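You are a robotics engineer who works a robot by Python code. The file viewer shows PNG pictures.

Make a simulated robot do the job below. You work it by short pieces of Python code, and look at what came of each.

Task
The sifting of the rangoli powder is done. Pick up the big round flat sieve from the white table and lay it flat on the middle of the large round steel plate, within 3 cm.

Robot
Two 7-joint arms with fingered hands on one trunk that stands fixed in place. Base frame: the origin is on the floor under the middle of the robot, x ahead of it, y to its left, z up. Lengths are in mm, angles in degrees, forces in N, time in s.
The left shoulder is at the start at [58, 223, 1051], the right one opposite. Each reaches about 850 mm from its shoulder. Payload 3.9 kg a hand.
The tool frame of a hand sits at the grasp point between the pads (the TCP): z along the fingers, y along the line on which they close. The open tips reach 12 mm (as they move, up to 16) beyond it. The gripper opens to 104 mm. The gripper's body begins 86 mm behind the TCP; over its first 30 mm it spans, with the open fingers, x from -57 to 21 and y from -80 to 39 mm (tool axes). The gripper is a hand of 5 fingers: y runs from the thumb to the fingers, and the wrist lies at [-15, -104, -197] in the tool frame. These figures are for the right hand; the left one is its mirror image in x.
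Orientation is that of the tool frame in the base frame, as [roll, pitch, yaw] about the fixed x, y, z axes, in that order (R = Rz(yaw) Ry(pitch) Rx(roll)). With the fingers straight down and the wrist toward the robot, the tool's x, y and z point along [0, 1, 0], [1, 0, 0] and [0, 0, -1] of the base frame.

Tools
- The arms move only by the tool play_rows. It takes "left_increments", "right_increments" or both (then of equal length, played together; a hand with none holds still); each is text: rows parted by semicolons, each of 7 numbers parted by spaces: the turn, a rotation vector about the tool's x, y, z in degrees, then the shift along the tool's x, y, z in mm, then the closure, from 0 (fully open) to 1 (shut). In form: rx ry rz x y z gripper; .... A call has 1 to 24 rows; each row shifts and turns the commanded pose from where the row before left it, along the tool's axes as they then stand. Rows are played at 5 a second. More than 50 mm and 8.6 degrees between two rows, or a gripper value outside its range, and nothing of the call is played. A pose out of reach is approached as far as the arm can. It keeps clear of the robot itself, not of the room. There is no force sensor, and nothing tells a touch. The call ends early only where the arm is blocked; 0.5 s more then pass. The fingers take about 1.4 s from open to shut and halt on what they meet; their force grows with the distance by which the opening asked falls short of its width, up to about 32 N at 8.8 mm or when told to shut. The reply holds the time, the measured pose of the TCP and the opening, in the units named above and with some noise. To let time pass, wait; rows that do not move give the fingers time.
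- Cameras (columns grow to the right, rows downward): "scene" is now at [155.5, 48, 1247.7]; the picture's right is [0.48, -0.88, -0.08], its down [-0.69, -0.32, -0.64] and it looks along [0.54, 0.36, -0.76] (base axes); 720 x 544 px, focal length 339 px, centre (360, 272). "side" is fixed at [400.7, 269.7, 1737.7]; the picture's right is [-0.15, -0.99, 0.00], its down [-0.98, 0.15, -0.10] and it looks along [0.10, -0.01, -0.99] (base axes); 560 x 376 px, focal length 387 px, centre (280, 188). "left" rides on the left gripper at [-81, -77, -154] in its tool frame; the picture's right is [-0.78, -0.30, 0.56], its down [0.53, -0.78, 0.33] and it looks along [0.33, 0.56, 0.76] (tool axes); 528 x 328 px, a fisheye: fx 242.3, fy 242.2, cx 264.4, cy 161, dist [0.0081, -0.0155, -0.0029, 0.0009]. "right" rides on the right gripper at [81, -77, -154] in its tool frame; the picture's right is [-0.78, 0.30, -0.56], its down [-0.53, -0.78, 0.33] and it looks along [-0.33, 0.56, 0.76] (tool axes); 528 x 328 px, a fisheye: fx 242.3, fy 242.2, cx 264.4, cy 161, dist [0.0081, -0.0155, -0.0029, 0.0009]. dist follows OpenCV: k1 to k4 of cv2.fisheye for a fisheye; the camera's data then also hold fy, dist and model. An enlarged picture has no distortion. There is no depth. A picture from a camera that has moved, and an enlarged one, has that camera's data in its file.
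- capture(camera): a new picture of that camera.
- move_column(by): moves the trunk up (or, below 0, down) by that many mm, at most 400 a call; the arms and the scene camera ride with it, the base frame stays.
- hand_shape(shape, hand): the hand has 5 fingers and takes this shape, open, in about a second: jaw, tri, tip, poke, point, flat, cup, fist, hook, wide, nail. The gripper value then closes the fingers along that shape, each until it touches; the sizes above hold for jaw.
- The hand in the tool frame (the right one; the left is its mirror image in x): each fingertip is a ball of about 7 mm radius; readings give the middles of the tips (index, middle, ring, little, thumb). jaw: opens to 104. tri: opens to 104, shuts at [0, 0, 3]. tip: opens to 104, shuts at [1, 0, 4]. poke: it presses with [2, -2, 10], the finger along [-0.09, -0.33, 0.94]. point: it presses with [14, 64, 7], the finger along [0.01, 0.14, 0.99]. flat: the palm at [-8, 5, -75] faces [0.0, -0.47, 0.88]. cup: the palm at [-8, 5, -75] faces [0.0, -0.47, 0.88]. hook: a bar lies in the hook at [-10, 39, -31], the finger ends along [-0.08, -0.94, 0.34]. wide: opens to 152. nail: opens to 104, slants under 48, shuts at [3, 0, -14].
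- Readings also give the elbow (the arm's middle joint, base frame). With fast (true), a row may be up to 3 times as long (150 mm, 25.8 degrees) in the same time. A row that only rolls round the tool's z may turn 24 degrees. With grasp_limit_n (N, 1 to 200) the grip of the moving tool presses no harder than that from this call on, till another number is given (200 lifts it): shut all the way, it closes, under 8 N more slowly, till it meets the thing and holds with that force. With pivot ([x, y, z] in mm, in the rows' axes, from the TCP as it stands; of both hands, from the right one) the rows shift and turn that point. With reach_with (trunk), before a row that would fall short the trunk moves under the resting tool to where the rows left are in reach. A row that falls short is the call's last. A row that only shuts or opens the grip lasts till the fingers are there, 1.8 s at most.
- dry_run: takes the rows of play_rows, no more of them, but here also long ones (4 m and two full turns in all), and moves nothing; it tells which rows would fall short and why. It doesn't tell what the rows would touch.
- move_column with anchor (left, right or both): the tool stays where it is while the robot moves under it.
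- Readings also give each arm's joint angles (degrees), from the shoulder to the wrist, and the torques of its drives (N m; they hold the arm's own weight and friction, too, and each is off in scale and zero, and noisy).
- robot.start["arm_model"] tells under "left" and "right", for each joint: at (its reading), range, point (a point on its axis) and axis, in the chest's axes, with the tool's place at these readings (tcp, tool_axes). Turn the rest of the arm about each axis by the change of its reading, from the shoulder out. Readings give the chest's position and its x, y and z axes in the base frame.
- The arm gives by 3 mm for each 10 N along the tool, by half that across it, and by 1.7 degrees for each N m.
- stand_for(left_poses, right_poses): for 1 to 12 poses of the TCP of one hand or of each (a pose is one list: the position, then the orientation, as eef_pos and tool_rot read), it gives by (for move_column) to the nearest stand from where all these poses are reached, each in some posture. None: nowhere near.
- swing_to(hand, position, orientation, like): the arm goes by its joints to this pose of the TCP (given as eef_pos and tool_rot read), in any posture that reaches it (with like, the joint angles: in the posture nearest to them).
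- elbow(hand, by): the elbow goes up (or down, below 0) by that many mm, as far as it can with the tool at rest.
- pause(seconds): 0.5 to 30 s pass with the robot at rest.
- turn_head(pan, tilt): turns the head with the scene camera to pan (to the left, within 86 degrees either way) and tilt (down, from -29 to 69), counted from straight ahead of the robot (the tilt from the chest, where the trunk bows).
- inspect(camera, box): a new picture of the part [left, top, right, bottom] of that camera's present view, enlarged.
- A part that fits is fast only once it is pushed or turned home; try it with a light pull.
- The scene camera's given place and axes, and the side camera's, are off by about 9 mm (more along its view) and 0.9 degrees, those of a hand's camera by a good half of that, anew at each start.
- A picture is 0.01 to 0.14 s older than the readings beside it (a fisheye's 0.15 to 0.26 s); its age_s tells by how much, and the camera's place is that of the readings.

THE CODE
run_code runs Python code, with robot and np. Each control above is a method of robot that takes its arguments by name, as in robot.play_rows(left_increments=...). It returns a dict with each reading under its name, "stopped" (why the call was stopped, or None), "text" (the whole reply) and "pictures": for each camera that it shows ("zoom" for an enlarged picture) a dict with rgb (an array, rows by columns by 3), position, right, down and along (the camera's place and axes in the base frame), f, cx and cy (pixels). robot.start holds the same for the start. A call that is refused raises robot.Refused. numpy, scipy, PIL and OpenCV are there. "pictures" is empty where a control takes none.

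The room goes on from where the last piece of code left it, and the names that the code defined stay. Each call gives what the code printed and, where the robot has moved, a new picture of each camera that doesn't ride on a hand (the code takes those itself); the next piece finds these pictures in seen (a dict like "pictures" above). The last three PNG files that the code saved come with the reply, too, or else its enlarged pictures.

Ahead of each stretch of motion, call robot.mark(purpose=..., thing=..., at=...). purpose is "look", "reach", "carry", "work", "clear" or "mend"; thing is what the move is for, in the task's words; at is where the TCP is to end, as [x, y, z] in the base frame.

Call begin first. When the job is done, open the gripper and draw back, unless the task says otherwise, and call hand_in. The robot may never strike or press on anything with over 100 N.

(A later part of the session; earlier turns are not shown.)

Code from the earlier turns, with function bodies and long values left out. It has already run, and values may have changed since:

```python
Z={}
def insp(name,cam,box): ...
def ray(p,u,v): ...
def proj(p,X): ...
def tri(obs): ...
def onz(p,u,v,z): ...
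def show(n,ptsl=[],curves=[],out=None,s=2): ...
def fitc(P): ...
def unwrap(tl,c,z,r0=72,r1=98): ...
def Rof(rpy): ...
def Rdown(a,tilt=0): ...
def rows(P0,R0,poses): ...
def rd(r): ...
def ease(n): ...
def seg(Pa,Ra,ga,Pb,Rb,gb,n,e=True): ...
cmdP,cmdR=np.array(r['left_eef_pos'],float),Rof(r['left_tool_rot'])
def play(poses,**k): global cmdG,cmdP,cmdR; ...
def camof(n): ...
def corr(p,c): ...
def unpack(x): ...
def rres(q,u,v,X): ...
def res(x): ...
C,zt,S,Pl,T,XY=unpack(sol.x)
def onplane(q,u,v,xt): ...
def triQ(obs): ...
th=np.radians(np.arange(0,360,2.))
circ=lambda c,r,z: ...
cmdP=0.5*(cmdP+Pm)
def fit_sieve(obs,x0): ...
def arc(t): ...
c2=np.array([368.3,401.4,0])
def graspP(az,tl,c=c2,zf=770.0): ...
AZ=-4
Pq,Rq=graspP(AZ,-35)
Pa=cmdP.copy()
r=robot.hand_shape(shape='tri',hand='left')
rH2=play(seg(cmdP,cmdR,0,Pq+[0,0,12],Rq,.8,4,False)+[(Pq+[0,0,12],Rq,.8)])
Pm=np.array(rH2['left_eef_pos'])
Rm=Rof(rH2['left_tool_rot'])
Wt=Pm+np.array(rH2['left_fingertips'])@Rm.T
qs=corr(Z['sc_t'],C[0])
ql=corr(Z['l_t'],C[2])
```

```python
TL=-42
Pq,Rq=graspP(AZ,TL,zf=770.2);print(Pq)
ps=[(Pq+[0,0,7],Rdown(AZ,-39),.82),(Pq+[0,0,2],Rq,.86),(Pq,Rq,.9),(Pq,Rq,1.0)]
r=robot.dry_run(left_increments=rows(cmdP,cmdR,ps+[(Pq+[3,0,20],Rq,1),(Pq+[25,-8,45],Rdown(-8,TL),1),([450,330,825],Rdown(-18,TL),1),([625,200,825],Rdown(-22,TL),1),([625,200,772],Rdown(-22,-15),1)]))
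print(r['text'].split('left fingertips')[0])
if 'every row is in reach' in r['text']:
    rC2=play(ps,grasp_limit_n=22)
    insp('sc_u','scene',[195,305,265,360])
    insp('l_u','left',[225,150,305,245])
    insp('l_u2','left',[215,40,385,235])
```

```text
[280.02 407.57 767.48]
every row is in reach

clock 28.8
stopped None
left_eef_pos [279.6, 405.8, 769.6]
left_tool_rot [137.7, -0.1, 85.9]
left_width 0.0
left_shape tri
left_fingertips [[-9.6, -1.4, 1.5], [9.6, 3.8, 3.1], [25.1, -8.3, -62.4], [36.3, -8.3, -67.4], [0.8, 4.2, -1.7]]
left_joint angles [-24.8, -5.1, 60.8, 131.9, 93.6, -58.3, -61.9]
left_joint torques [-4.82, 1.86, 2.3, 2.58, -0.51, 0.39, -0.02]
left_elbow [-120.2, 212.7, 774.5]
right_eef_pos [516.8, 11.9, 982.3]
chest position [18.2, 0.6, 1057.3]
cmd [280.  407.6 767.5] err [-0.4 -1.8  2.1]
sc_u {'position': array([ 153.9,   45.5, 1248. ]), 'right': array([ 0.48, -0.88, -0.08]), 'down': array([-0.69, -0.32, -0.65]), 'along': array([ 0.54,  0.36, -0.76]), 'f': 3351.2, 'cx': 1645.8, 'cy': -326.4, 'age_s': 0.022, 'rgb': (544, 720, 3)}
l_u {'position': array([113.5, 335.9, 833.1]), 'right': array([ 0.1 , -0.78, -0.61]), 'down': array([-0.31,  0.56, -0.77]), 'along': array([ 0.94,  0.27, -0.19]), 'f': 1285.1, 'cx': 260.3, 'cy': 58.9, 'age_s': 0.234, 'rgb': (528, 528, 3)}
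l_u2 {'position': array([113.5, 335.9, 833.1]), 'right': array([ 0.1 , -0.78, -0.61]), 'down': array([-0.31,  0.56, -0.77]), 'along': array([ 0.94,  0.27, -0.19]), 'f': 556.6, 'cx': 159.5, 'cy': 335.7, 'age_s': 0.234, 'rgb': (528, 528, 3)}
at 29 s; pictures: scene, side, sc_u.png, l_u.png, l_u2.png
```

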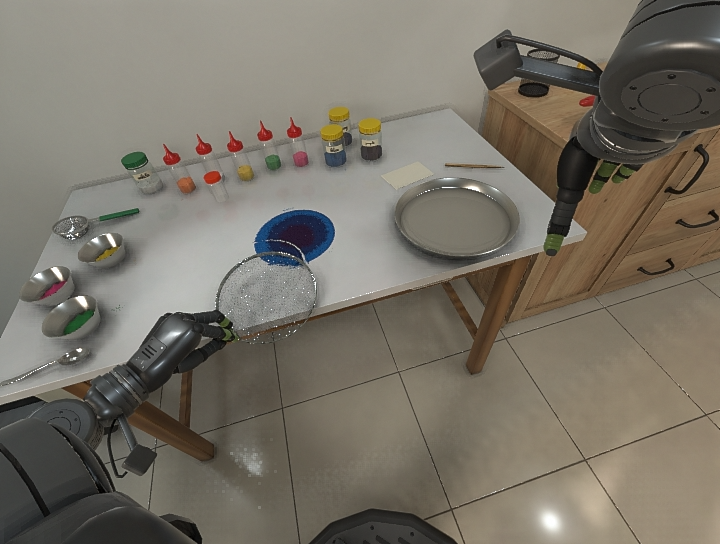

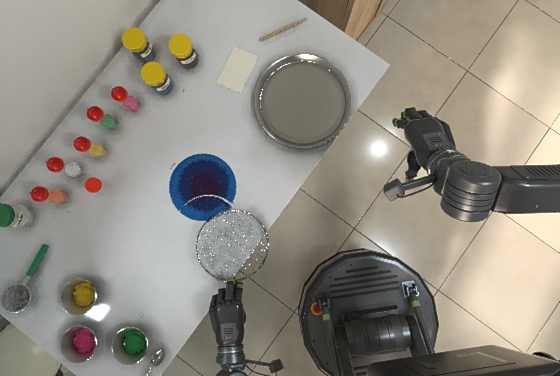

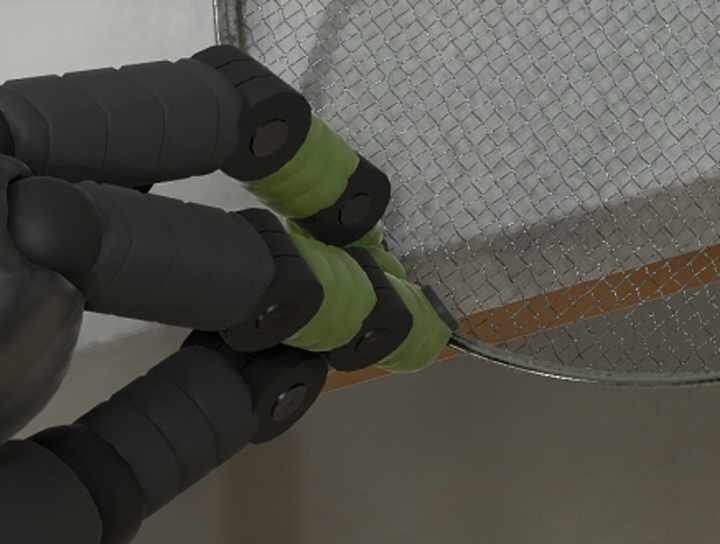

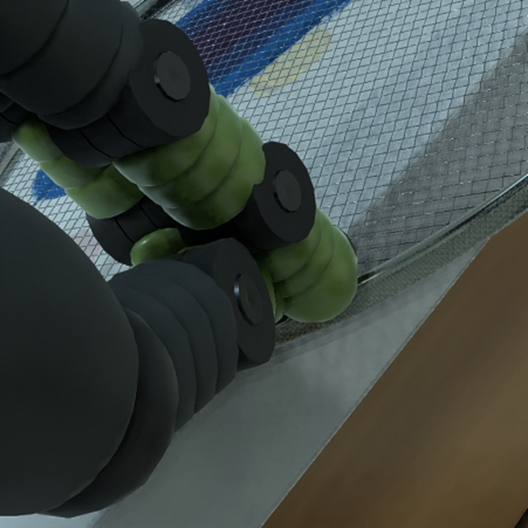

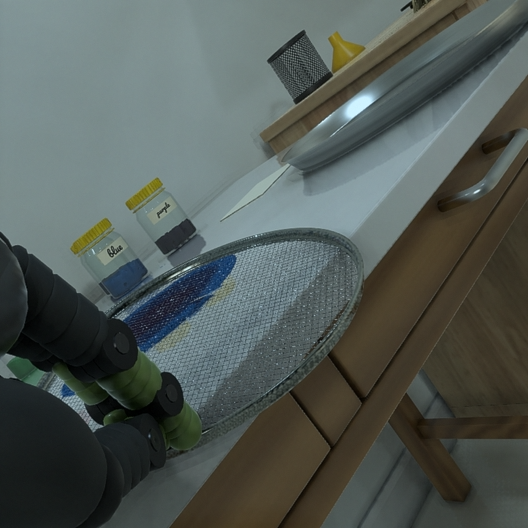

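```python
insp('sc_v','scene',[185,245,325,350])
insp('sd_v','side',[170,195,290,300])
insp('l_v','left',[235,175,295,235])
Pm=np.array(rC2['left_eef_pos']);Rm=Rof(rC2['left_tool_rot']);Wt=Pm+np.array(rC2['left_fingertips'])@Rm.T
print(Wt[[0,1,4]])
```

```text
sc_v {'position': array([ 153.8,   45.5, 1248. ]), 'right': array([ 0.48, -0.88, -0.08]), 'down': array([-0.69, -0.32, -0.65]), 'along': array([ 0.54,  0.36, -0.76]), 'f': 1742.5, 'cx': 900.0, 'cy': 140.9, 'age_s': 0.022, 'rgb': (544, 720, 3)}
sd_v {'position': array([ 400.7,  269.7, 1737.7]), 'right': array([-0.15, -0.99,  0.  ]), 'down': array([-0.98,  0.15, -0.1 ]), 'along': array([ 0.1 , -0.01, -0.99]), 'f': 1385.9, 'cx': 459.0, 'cy': -25.1, 'age_s': 0.052, 'rgb': (376, 560, 3)}
l_v {'position': array([113.5, 335.9, 833.1]), 'right': array([ 0.1 , -0.78, -0.61]), 'down': array([-0.31,  0.56, -0.77]), 'along': array([ 0.94,  0.27, -0.19]), 'f': 1969.7, 'cx': 259.0, 'cy': -105.2, 'age_s': 0.234, 'rgb': (528, 528, 3)}
[[278.89 396.23 767.53]
 [285.17 415.02 769.88]
 [281.61 406.45 773.69]]
at 29 s; pictures: sc_v.png, sd_v.png, l_v.png
```

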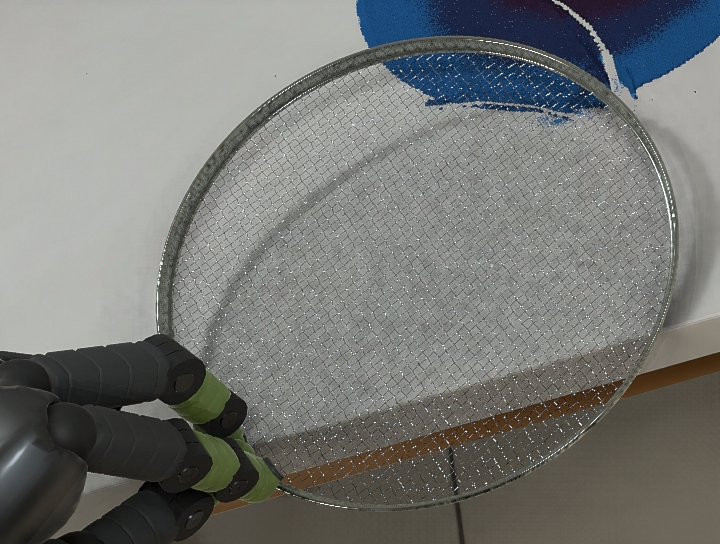

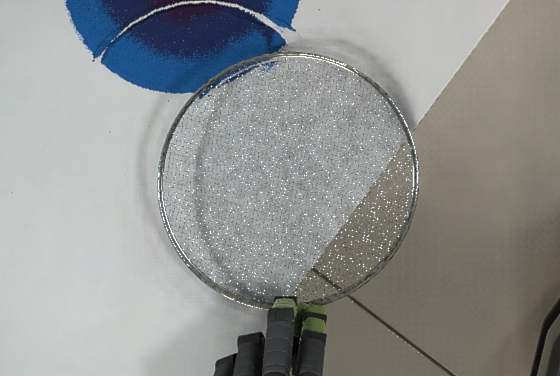

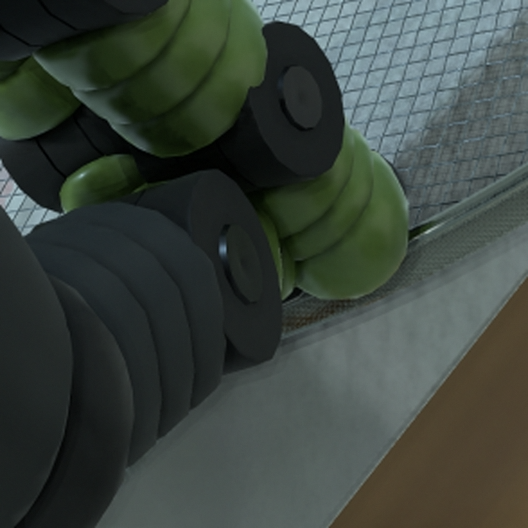

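```python
obsV={'sc_v':[(156,305),(170,230),(215,153),(280,93),(360,52),(455,36),(540,48),(605,81),(655,140),(678,230),(665,315),(625,395),(565,455),(480,497),(385,511),(320,502)],
'l_u2':[(310,228),(345,235),(364,270),(356,310),(330,348),(290,383),(240,413),(270,231),(220,244),(170,267),(125,295)],
'sd_v':[(157,185),(168,130),(205,80),(250,56),(288,52),(345,65),(395,110),(419,180),(405,240),(360,290),(335,303),(240,301),(195,272),(168,232)]}
cV,nV=fit_sieve(obsV,[368,400,775,-.1,-.1])
for X in Wt[[0,1,4]]:
    d=X-cV;h=d@nV;print('above top plane',h.round(1),'radial',np.linalg.norm(d-h*nV).round(1))
for n in ('sc_v','l_u2'):
    q=corr(Z[n],C[camof(n)]);e1=np.cross(nV,[1,0,0]);e1/=np.linalg.norm(e1);e2=np.cross(nV,e1)
    cc=cV+89.1*(np.outer(np.cos(th),e1)+np.outer(np.sin(th),e2))
    show(n,proj(q,Wt[[0,1,4]]),[(proj(q,cc),(255,0,0))])
```

```text
centre [369.81 399.47 776.84] tilt 13.5 down-azimuth -137.0 rms 1.17 lowest top 756.0
above top plane 7.1 radial 91.2
above top plane 5.3 radial 86.2
above top plane 11.0 radial 87.8
at 29 s; pictures: sc_v_o.png, l_u2_o.png
```

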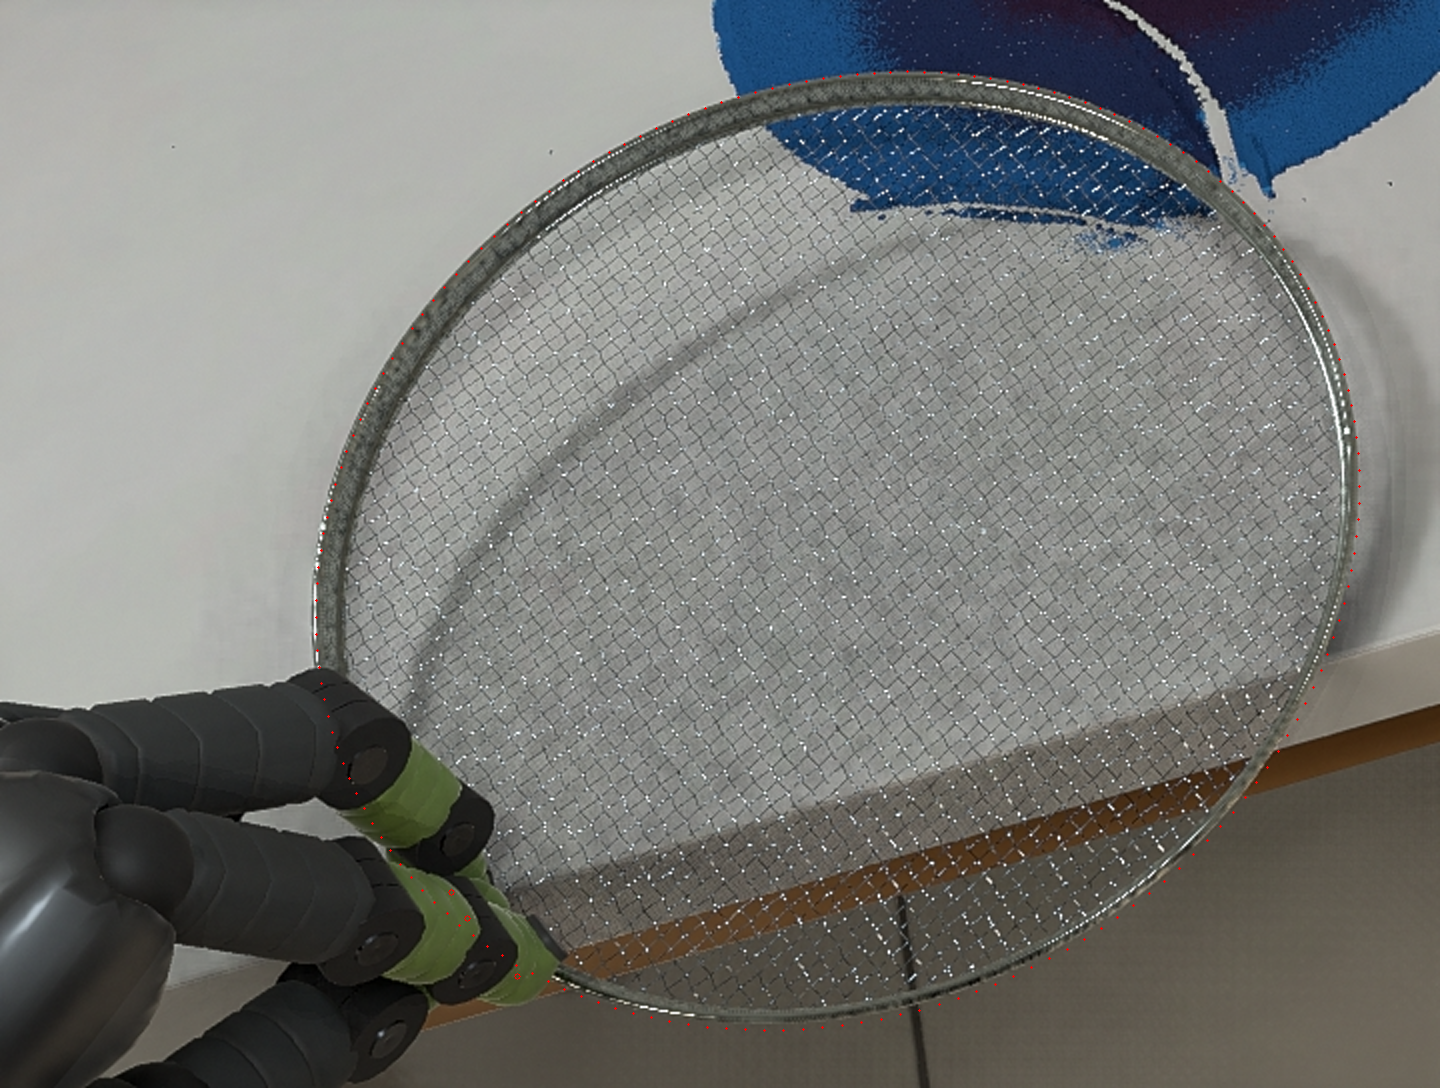

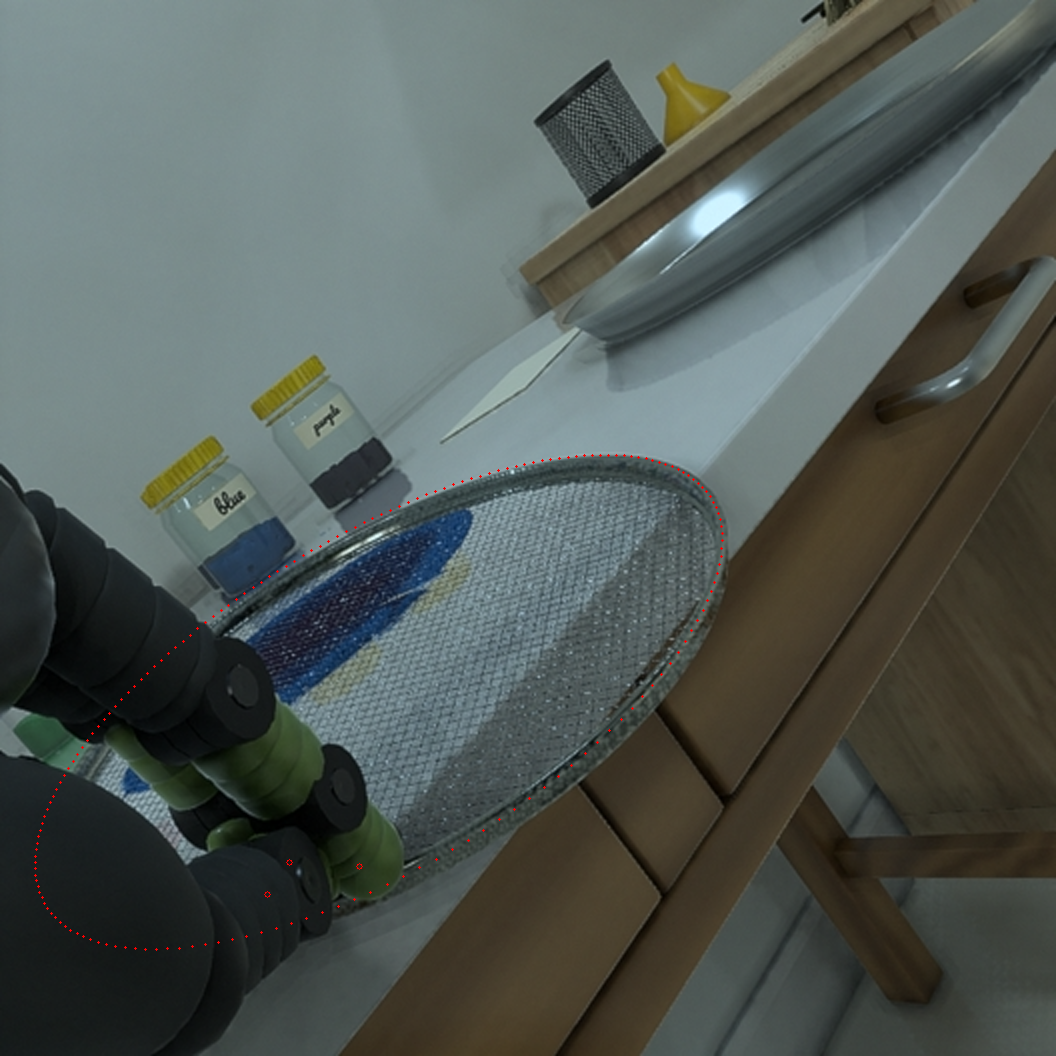

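```python
c3=np.array([371.,401.,0])
def flatP(az,tl,rho,h,c=c3):
    P=c-rho*Rdown(az)[:,1];P[2]=zt+h;return P,Rdown(az,tl)
def plP(az,tl,rho,h): return flatP(az,tl,rho,h,np.array([704.,170,0]))
for az in (5,10,15,22):
  for tl in (-65,-75):
    seq=[(cmdP+[0,0,14],cmdR,1),(*flatP(az,tl,104,4),.74),(*flatP(az,tl,75.5,3),.74),(*flatP(az,tl,68,50),1),(*flatP(az-5,-62,50,100),1),([500,290,890],Rdown(-10,-62),1),(*plP(-10,-60,55,125),1),(*plP(-10,-60,55,95),1),(*plP(-10,-20,85,18),1)]
    r=robot.dry_run(left_increments=rows(cmdP,cmdR,seq))
    print(az,tl,r['text'].split('left fingertips')[0].strip())
```

```text
5 -65 left hand would fall short: row 9 (row 9: joint 5 at its end (1 is at the shoulder); short by 47.0 mm and 23.0 degrees; another posture of the arm reaches the last pose; with reach_with the robot looks for a place from which the rows are in reach)
5 -75 left hand would fall short: row 9 (row 9: joint 5 at its end (1 is at the shoulder); short by 47.0 mm and 23.0 degrees; another posture of the arm reaches the last pose; with reach_with the robot looks for a place from which the rows are in reach)
10 -65 left hand would fall short: row 9 (row 9: joint 5 at its end (1 is at the shoulder); short by 47.0 mm and 23.0 degrees; another posture of the arm reaches the last pose; with reach_with the robot looks for a place from which the rows are in reach)
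10 -75 left hand would fall short: row 9 (row 9: joint 5 at its end (1 is at the shoulder); short by 47.0 mm and 23.0 degrees; another posture of the arm reaches the last pose; with reach_with the robot looks for a place from which the rows are in reach)
15 -65 left hand would fall short: row 2, 9 (row 2: the arm would meet the robot's body; short by 5.0 mm and 4.0 degrees; another posture of the arm reaches the last pose; with reach_with the robot looks for a place from which the rows are in reach)
15 -75 left hand would fall short: row 2, 3, 4, 9 (row 2: the arm would meet the robot's body; short by 8.0 mm and 9.0 degrees; another posture of the arm reaches the last pose; with reach_with the robot looks for a place from which the rows are in reach)
22 -65 left hand would fall short: row 2, 3, 4, 5, 6, 9 (row 2: the arm would meet the robot's body; short by 13.0 mm and 10.0 degrees; another posture of the arm reaches the last pose; with reach_with the robot looks for a place from which the rows are in reach)
22 -75 left hand would fall short: row 2, 3, 4, 5, 6, 9 (row 2: the arm would meet the robot's body; short by 18.0 mm and 15.0 degrees; another posture of the arm reaches the last pose; with reach_with the robot looks for a place from which the rows are in reach)
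at 29 s; pictures: scene, side
```

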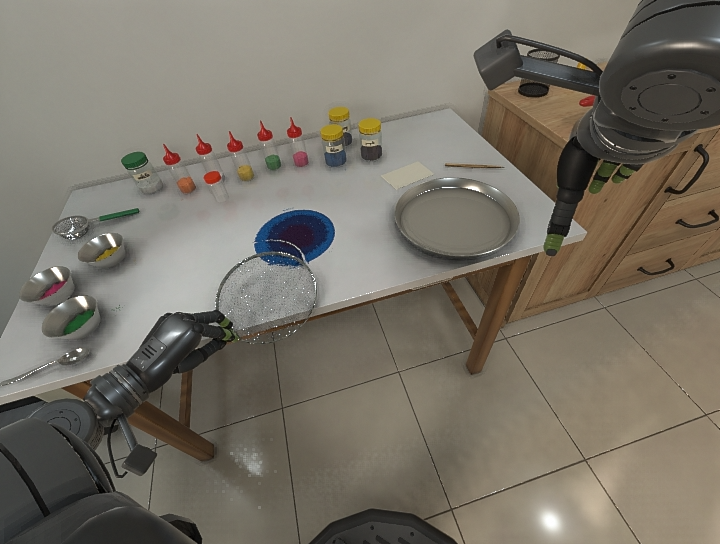

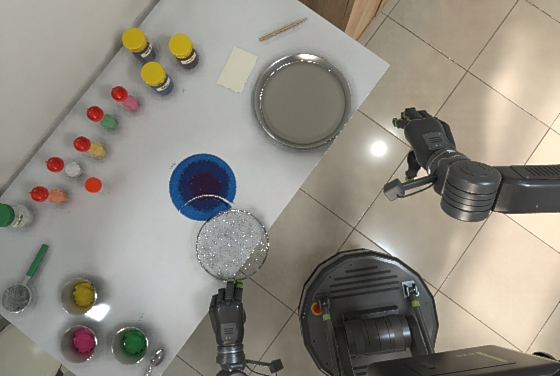

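```python
az=8;tl=-68
for a2 in (-35,-25,-18,0,10,20):
  for t2 in (-60,-52):
    seq=[(cmdP+[0,0,14],cmdR,1),(*flatP(az,tl,104,4),.74),(*flatP(az,tl,75.5,3),.74),(*flatP(az,tl,68,50),1),(*flatP(az+(a2-az)*.2,-64,50,100),1),([500,290,890],Rdown(az+(a2-az)*.7,t2),1),(*plP(a2,t2,55,135),1),(*plP(a2,t2,55,95),1),(*plP(a2,-40,75,45),1),(*plP(a2,-15,85,18),1),(*plP(a2,-15,120,100),1)]
    r=robot.dry_run(left_increments=rows(cmdP,cmdR,seq))
    print(a2,t2,r['text'].split('left fingertips')[0].strip()[:150])
print(r.keys())
```

```text
-35 -60 every row is in reach
-35 -52 every row is in reach
-25 -60 left hand would fall short: row 10, 11 (row 10: joint 3, 5 at its end (1 is at the shoulder); short by 6.0 mm and 6.0 degrees; another posture of the 
-25 -52 left hand would fall short: row 10, 11 (row 10: joint 3, 5 at its end (1 is at the shoulder); short by 6.0 mm and 6.0 degrees; another posture of the 
-18 -60 left hand would fall short: row 10, 11 (row 10: joint 3, 5 at its end (1 is at the shoulder); short by 14.0 mm and 13.0 degrees; another posture of th
-18 -52 left hand would fall short: row 10, 11 (row 10: joint 3, 5 at its end (1 is at the shoulder); short by 15.0 mm and 13.0 degrees; another posture of th
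0 -60 left hand would fall short: row 10, 11 (row 10: joint 5 at its end (1 is at the shoulder); short by 32.0 mm and 27.0 degrees; another posture of the a
0 -52 left hand would fall short: row 10, 11 (row 10: joint 5 at its end (1 is at the shoulder); short by 27.0 mm and 26.0 degrees; another posture of the a
10 -60 every row is in reach
10 -52 left hand would fall short: row 6 (row 6: joint 4 at its end (1 is at the shoulder); short by 155.0 mm and 9.0 degrees; another posture of the arm rea
20 -60 left hand would fall short: row 6 (row 6: joint 4 at its end (1 is at the shoulder); short by 154.0 mm and 5.0 degrees; another posture of the arm rea
20 -52 left hand would fall short: row 6, 7 (row 6: joint 4 at its end (1 is at the shoulder); short by 176.0 mm and 12.0 degrees; another posture of the arm
dict_keys(['stopped', 'text', 'left hand would fall short', 'left fingertips at the last pose, as now bent (base frame)', 'pictures'])
at 29 s; pictures: scene, side
```

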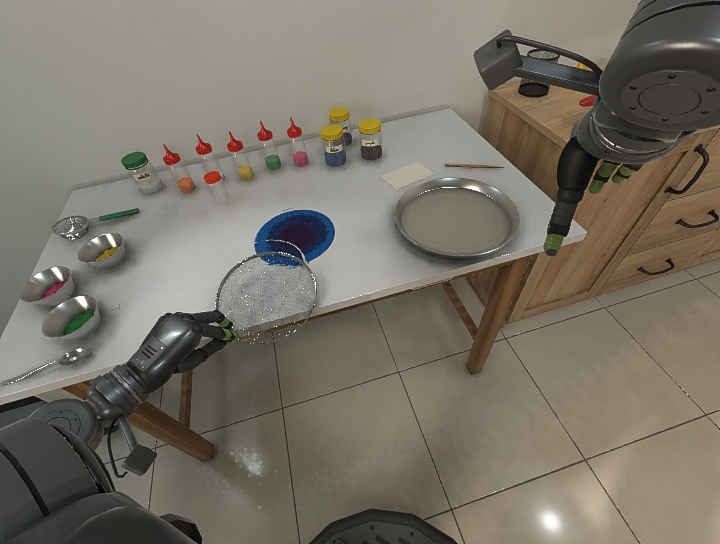

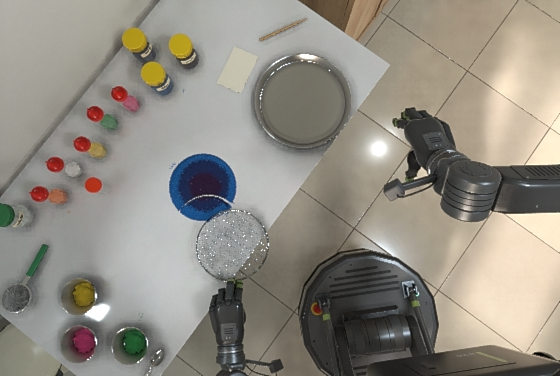

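```python
AZ=9;TL=-68
Pa=cmdP.copy()
ps=[(Pa+[0,0,4],cmdR,1.),(Pa+[0,0,8],cmdR,1.),(Pa+[0,0,13],cmdR,1.),(Pa+[-2,-1,19],Rdown(-3,-44),.9),
    (*flatP(-1,-48,99,27),.76),(*flatP(2,-54,105,21),.72),(*flatP(5,-60,107,13),.72),(*flatP(8,-65,104,6),.72),(*flatP(AZ,TL,96,3),.72)]
def tips(P,R,g):
    w=104*(1-g);return P+np.array([[-9.6,w/2+8,4],[9.6,w/2+8,4],[0.6,-w/2-10.5,2.6]])@R.T
def clear(ps,c=c3):
    for P,R,g in ps:
        T=tips(P,R,g);rho=np.linalg.norm(T[:,:2]-c[:2],axis=1);h=T[:,2]-zt
        dw=np.hypot(rho-88,h-np.clip(h,0,6.5))-[7.2,7.2,8.2]-1
        print('rho',rho.round(1),'h',h.round(1),'to wall',dw.round(1),'thumb beyond edge',round((703-T[2,0]-T[2,1])/2**.5,1))
clear(ps+[(*flatP(AZ,TL,75,3),.74),(*flatP(AZ,TL,75,3),1)])
r=robot.dry_run(left_increments=rows(cmdP,cmdR,ps));print(r['text'][:200])
if 'every row is in reach' in r['text']:
    robot.mark(purpose='mend',thing='big round flat sieve',at=flatP(AZ,TL,75,3)[0].round().tolist())
    rP=play(ps)
    insp('sc_w','scene',[185,255,325,375])
    insp('l_w','left',[215,100,365,250])
    insp('sd_w','side',[170,195,290,310])
```

```text
rho [83.1 83.2 97.3] h [12.  12.   0.7] to wall [-0.8 -0.9  0.1] thumb beyond edge 14.4
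rho [83.1 83.2 97.3] h [16.  16.   4.7] to wall [2.5 2.5 0.1] thumb beyond edge 14.4
rho [83.1 83.2 97.3] h [21.  21.   9.7] to wall [7.1 7.1 0.6] thumb beyond edge 14.4
rho [ 81.4  81.5 102.6] h [30.9 30.9 11.9] to wall [17.1 17.1  6.4] thumb beyond edge 18.9
rho [ 82.9  82.9 112.4] h [39.5 39.5  8.2] to wall [25.2 25.2 15.3] thumb beyond edge 28.9
rho [ 89.   89.  117.6] h [36.9 36.9 -0.8] to wall [22.2 22.2 20.4] thumb beyond edge 36.8
rho [ 92.8  92.8 117.3] h [ 30.5  30.5 -10. ] to wall [16.3 16.3 21.7] thumb beyond edge 40.7
rho [ 91.3  91.3 112.2] h [ 24.8  24.8 -17.8] to wall [10.4 10.4 20.9] thumb beyond edge 40.5
rho [ 84.4  84.4 103. ] h [ 22.4  22.4 -21.2] to wall [ 8.1  8.1 16.8] thumb beyond edge 34.2
rho [64.  64.  81.6] h [ 21.5  21.5 -20.2] to wall [20.1 20.1 12. ] thumb beyond edge 16.9
rho [69.  69.  76.5] h [ 8.9  8.9 -7.7] to wall [11.  11.   4.6] thumb beyond edge 12.8
every row is in reach
left fingertips at the last pose, as now bent (base frame): [[281.0, 378.0, 765.0], [279.0, 396.0, 768.0], [212.0, 401.0, 783.0], [206.0, 411.0, 784.0], [277.0, 386.0, 768.0]]
clock 33.1
stopped None
left_eef_pos [276.0, 386.2, 765.7]
left_tool_rot [112.0, 0.2, 99.1]
left_width 27.5
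left_shape tri
left_fingertips [[-9.2, 22.4, 4.1], [8.7, 21.9, 4.6], [24.9, -7.1, -54.7], [36.7, -8.3, -61.6], [0.0, -21.5, 2.8]]
left_joint angles [-39.9, -7.6, 35.7, 122.3, 159.0, -37.6, -135.8]
left_joint torques [-6.03, 1.83, 2.08, 5.39, 0.61, -0.69, 0.13]
left_elbow [-180.3, 193.1, 824.9]
right_eef_pos [517.0, 12.4, 982.1]
chest position [17.6, -0.5, 1057.7]
cmd [276.2 386.  764.9] err [-0.2  0.2  0.8]
sc_w {'position': array([ 153.7,   46. , 1248.7]), 'right': array([ 0.48, -0.88, -0.08]), 'down': array([-0.69, -0.32, -0.65]), 'along': array([ 0.54,  0.36, -0.76]), 'f': 1536.0, 'cx': 836.0, 'cy': 77.1, 'age_s': 0.045, 'rgb': (544, 720, 3)}
l_w {'position': array([118.7, 277.4, 751.4]), 'right': array([ 0.52, -0.7 , -0.48]), 'down': array([-0.07,  0.53, -0.85]), 'along': array([0.85, 0.48, 0.23]), 'f': 772.7, 'cx': 168.5, 'cy': 211.2, 'age_s': 0.257, 'rgb': (528, 528, 3)}
sd_w {'position': array([ 400.7,  269.7, 1737.7]), 'right': array([-0.15, -0.99,  0.  ]), 'down': array([-0.98,  0.15, -0.1 ]), 'along': array([ 0.1 , -0.01, -0.99]), 'f': 1265.4, 'cx': 443.5, 'cy': -22.9, 'age_s': 0.042, 'rgb': (376, 560, 3)}
at 33 s; pictures: scene, side, sc_w.png, l_w.png, sd_w.png
```

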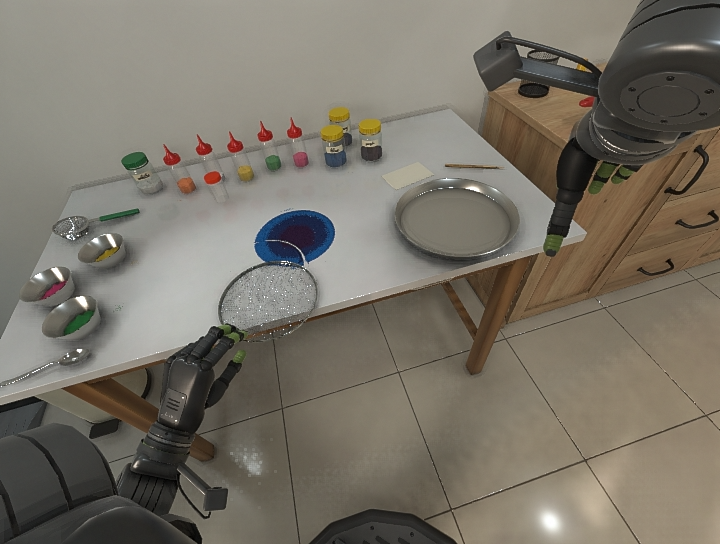

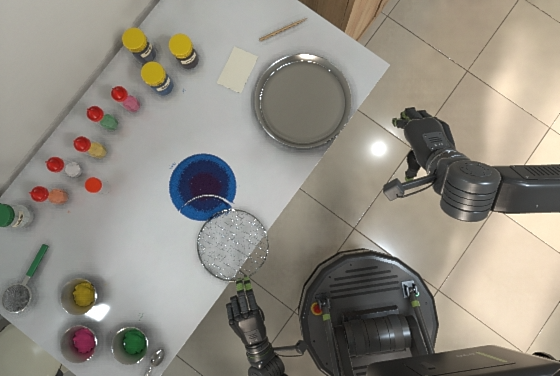

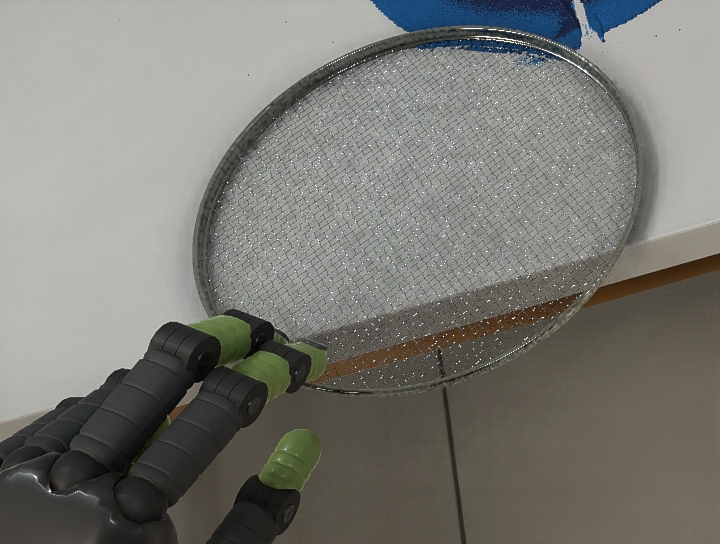

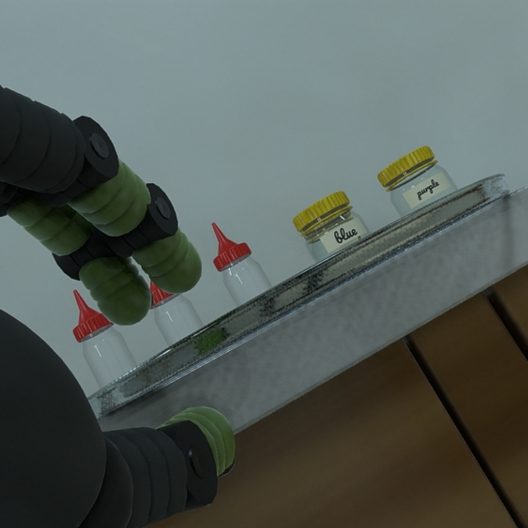

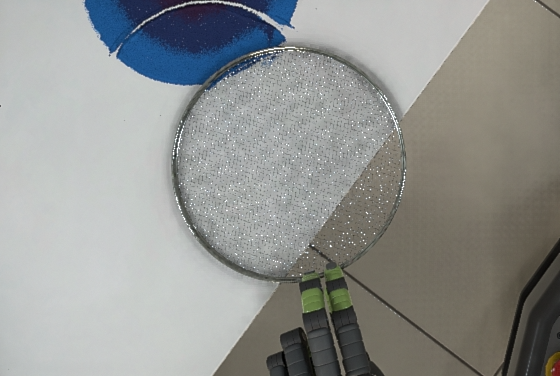

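```python
obsW={'sc_w':[(192,250),(203,190),(245,125),(310,72),(390,37),(470,25),(540,35),(600,70),(635,120),(644,170),(630,235),(595,298),(530,355),(450,387),(370,394),(205,305)],
'sd_w':[(171,165),(182,115),(215,72),(255,51),(290,46),(345,59),(385,95),(407,165),(393,220),(355,263),(280,282),(225,263),(187,222)]}
for n,l in obsW.items(): print(n,fitc(np.array([onz(corr(Z[n],C[camof(n)]),u,v,767.1) for u,v in l])))
Pm=np.array(rP['left_eef_pos']);Rm=Rof(rP['left_tool_rot']);Wt=Pm+np.array(rP['left_fingertips'])@Rm.T;print(Wt[[0,1,4]])
c3=np.array([370.,401.,0])
for n in ('l_w','sc_w'):
    q=corr(Z[n],C[camof(n)])
    show(n,proj(q,Wt[[0,1,4]]),[(proj(q,circ(c3,88.2,zt+6.5)),(255,0,0)),(proj(q,circ(c3,87,zt)),(255,255,0))])
```

```text
sc_w (array([371.1, 400.8]), np.float64(90.0), np.float64(1.03))
sd_w (array([371.1, 400.7]), np.float64(89.5), np.float64(0.51))
[[289.48 379.11 784.97]
 [286.93 396.83 784.25]
 [270.62 385.26 744.72]]
at 33 s; pictures: l_w_o.png, sc_w_o.png
```

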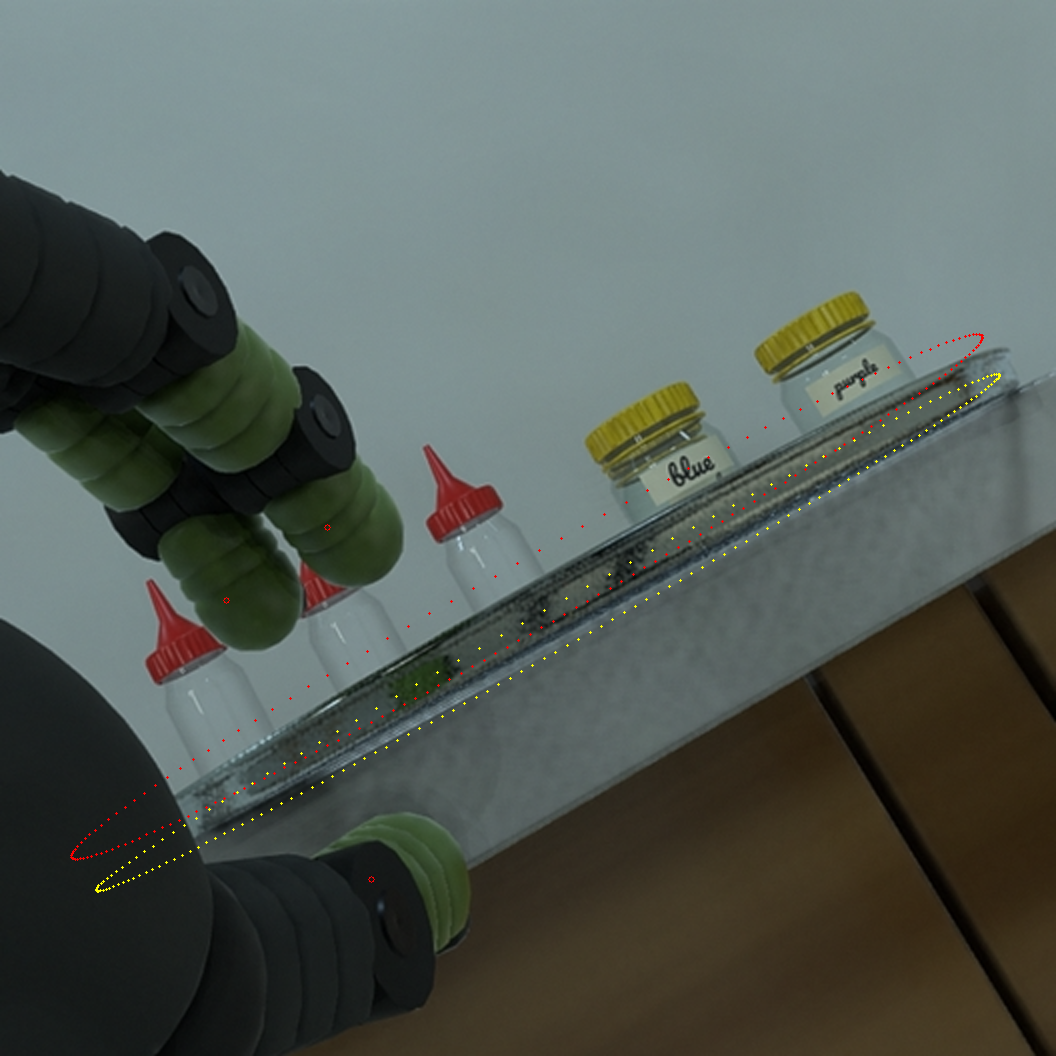

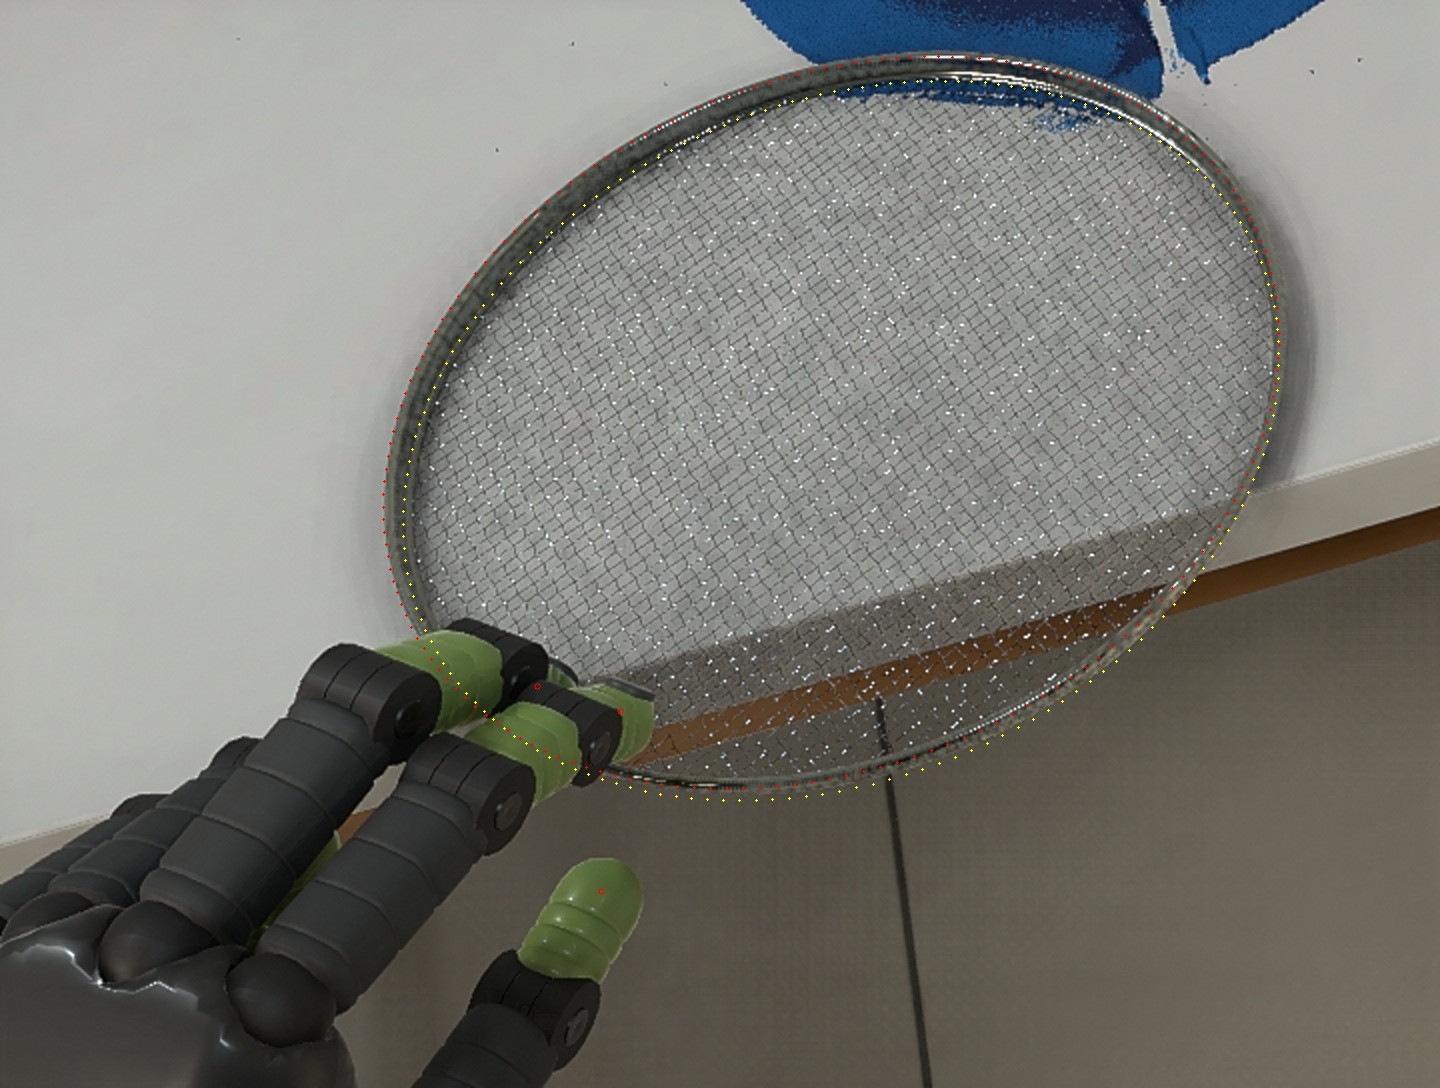

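```python
c3=np.array([371.1,400.8,0])
Pf,Rf=flatP(AZ,TL,75.5,2,c3)
ps=[(*flatP(AZ,TL,88,2.5,c3),.73),(*flatP(AZ,TL,79,2,c3),.76),(Pf,Rf,.82),(Pf,Rf,1.0)]
clear(ps,c3)
robot.mark(purpose='reach',thing='big round flat sieve',at=Pf.round().tolist())
rC3=play(ps,grasp_limit_n=22)
insp('sc_x','scene',[185,255,325,375])
insp('l_x','left',[215,100,365,250])
insp('sd_x','side',[170,195,290,310])
```

```text
rho [76.6 76.6 94.8] h [ 21.4  21.4 -21.2] to wall [10.6 10.6 13.1] thumb beyond edge 27.6
rho [68.3 68.3 85.2] h [ 19.5  19.5 -20.3] to wall [15.4 15.4 11.3] thumb beyond edge 19.9
rho [66.  66.  80.5] h [ 16.6  16.6 -17.4] to wall [16.  16.   9.7] thumb beyond edge 16.1
rho [69.5 69.5 77. ] h [ 7.9  7.9 -8.7] to wall [10.4 10.4  4.8] thumb beyond edge 13.2
clock 34.9
stopped None
left_eef_pos [296.0, 388.7, 764.7]
left_tool_rot [111.8, 0.3, 99.1]
left_width 7.2
left_shape tri
left_fingertips [[-7.9, 8.0, 2.8], [9.0, 9.4, 2.1], [25.0, -7.2, -63.8], [36.5, -7.2, -69.2], [-0.8, -3.4, 0.3]]
left_joint angles [-38.3, -3.5, 33.2, 121.8, 163.4, -33.8, -140.1]
left_joint torques [-4.59, 1.25, 1.74, 4.89, 0.42, -0.72, 0.08]
left_elbow [-176.7, 213.4, 817.7]
right_eef_pos [516.9, 12.4, 982.2]
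chest position [17.5, 0.6, 1056.0]
cmd [296.5 389.  763.9] err [-0.5 -0.3  0.8]
sc_x {'position': array([ 154.5,   46.1, 1247.3]), 'right': array([ 0.48, -0.88, -0.08]), 'down': array([-0.69, -0.32, -0.65]), 'along': array([ 0.54,  0.36, -0.76]), 'f': 1536.0, 'cx': 836.0, 'cy': 77.1, 'age_s': 0.04, 'rgb': (544, 720, 3)}
l_x {'position': array([139.8, 281.4, 750.4]), 'right': array([ 0.52, -0.7 , -0.48]), 'down': array([-0.06,  0.53, -0.85]), 'along': array([0.85, 0.47, 0.23]), 'f': 772.7, 'cx': 168.5, 'cy': 211.2, 'age_s': 0.252, 'rgb': (528, 528, 3)}
sd_x {'position': array([ 400.7,  269.7, 1737.7]), 'right': array([-0.15, -0.99,  0.  ]), 'down': array([-0.98,  0.15, -0.1 ]), 'along': array([ 0.1 , -0.01, -0.99]), 'f': 1265.4, 'cx': 443.5, 'cy': -22.9, 'age_s': 0.036, 'rgb': (376, 560, 3)}
at 35 s; pictures: scene, side, sc_x.png, l_x.png, sd_x.png
```

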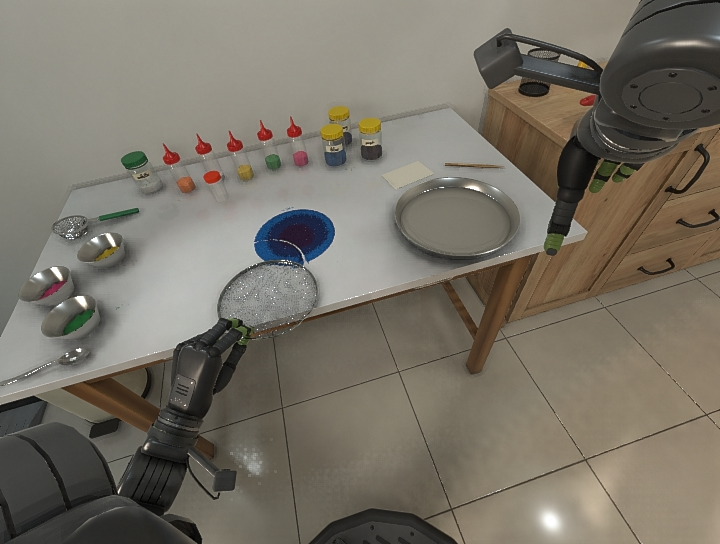

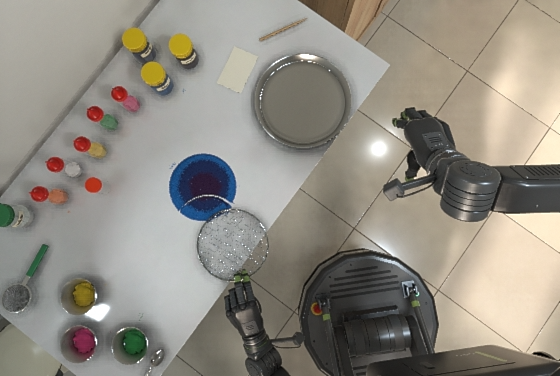

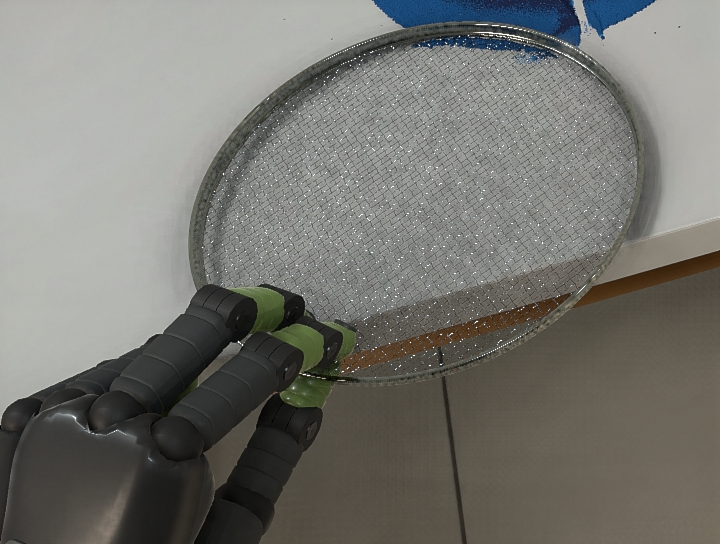

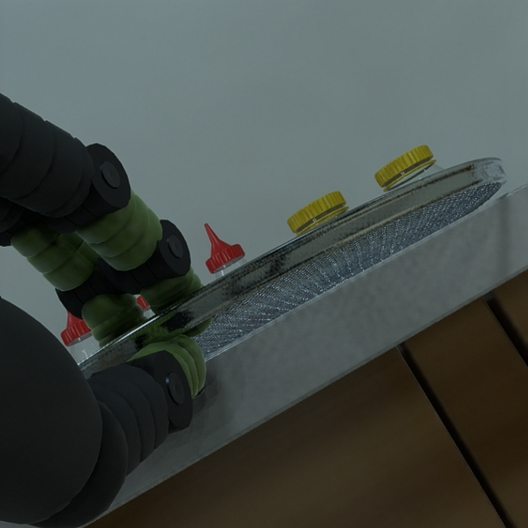

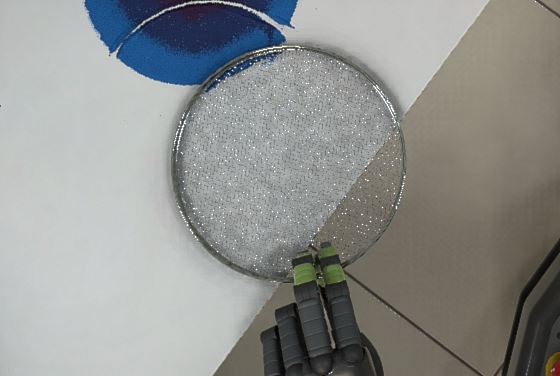

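```python
ps=[]
for t in (5,9.5,15,20.5,26,30):
    tr=np.radians(t);ps.append((*flatP(AZ,TL,75.5-162*(1-np.cos(tr)),2+162*(np.sin(tr)-np.sin(np.radians(2))),c3),1.0))
r=robot.dry_run(left_increments=rows(cmdP,cmdR,ps));print(r['text'][:200])
if 'every row is in reach' in r['text']:
    robot.mark(purpose='carry',thing='big round flat sieve',at=ps[-1][0].round().tolist())
    rL3=play(ps)
    insp('sc_y','scene',[175,225,335,345])
    insp('l_y','left',[215,70,395,250])
    insp('sd_y','side',[170,190,290,305])
```

```text
every row is in reach
left fingertips at the last pose, as now bent (base frame): [[325.0, 385.0, 846.0], [321.0, 402.0, 847.0], [253.0, 407.0, 857.0], [246.0, 417.0, 859.0], [316.0, 391.0, 836.0]]
clock 36.7
stopped None
left_eef_pos [317.5, 392.7, 838.1]
left_tool_rot [112.1, 0.2, 99.1]
left_width 4.6
left_shape tri
left_fingertips [[-10.2, 7.9, 2.8], [10.2, 8.0, 2.5], [24.3, -3.0, -64.9], [36.7, -5.4, -70.7], [-2.3, -2.7, 0.4]]
left_joint angles [-38.5, 0.3, 36.6, 135.0, 155.3, -19.5, -126.2]
left_joint torques [-3.82, 1.79, 1.92, 5.27, 0.43, -0.77, 0.07]
left_elbow [-174.5, 236.4, 818.7]
right_eef_pos [516.8, 13.1, 980.8]
chest position [17.6, 0.8, 1056.1]
cmd [318.  392.4 839.2] err [-0.5  0.3 -1.1]
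sc_y {'position': array([ 154.6,   46.3, 1247.3]), 'right': array([ 0.48, -0.88, -0.08]), 'down': array([-0.69, -0.32, -0.65]), 'along': array([ 0.54,  0.36, -0.76]), 'f': 1524.7, 'cx': 832.5, 'cy': 213.5, 'age_s': 0.027, 'rgb': (544, 720, 3)}
l_y {'position': array([161.3, 285.1, 825.3]), 'right': array([ 0.52, -0.7 , -0.48]), 'down': array([-0.07,  0.53, -0.85]), 'along': array([0.85, 0.47, 0.23]), 'f': 606.3, 'cx': 138.0, 'cy': 267.1, 'age_s': 0.239, 'rgb': (528, 528, 3)}
sd_y {'position': array([ 400.7,  269.7, 1737.7]), 'right': array([-0.15, -0.99,  0.  ]), 'down': array([-0.98,  0.15, -0.1 ]), 'along': array([ 0.1 , -0.01, -0.99]), 'f': 1265.4, 'cx': 443.5, 'cy': -6.5, 'age_s': 0.024, 'rgb': (376, 560, 3)}
at 37 s; pictures: scene, side, sc_y.png, l_y.png, sd_y.png
```

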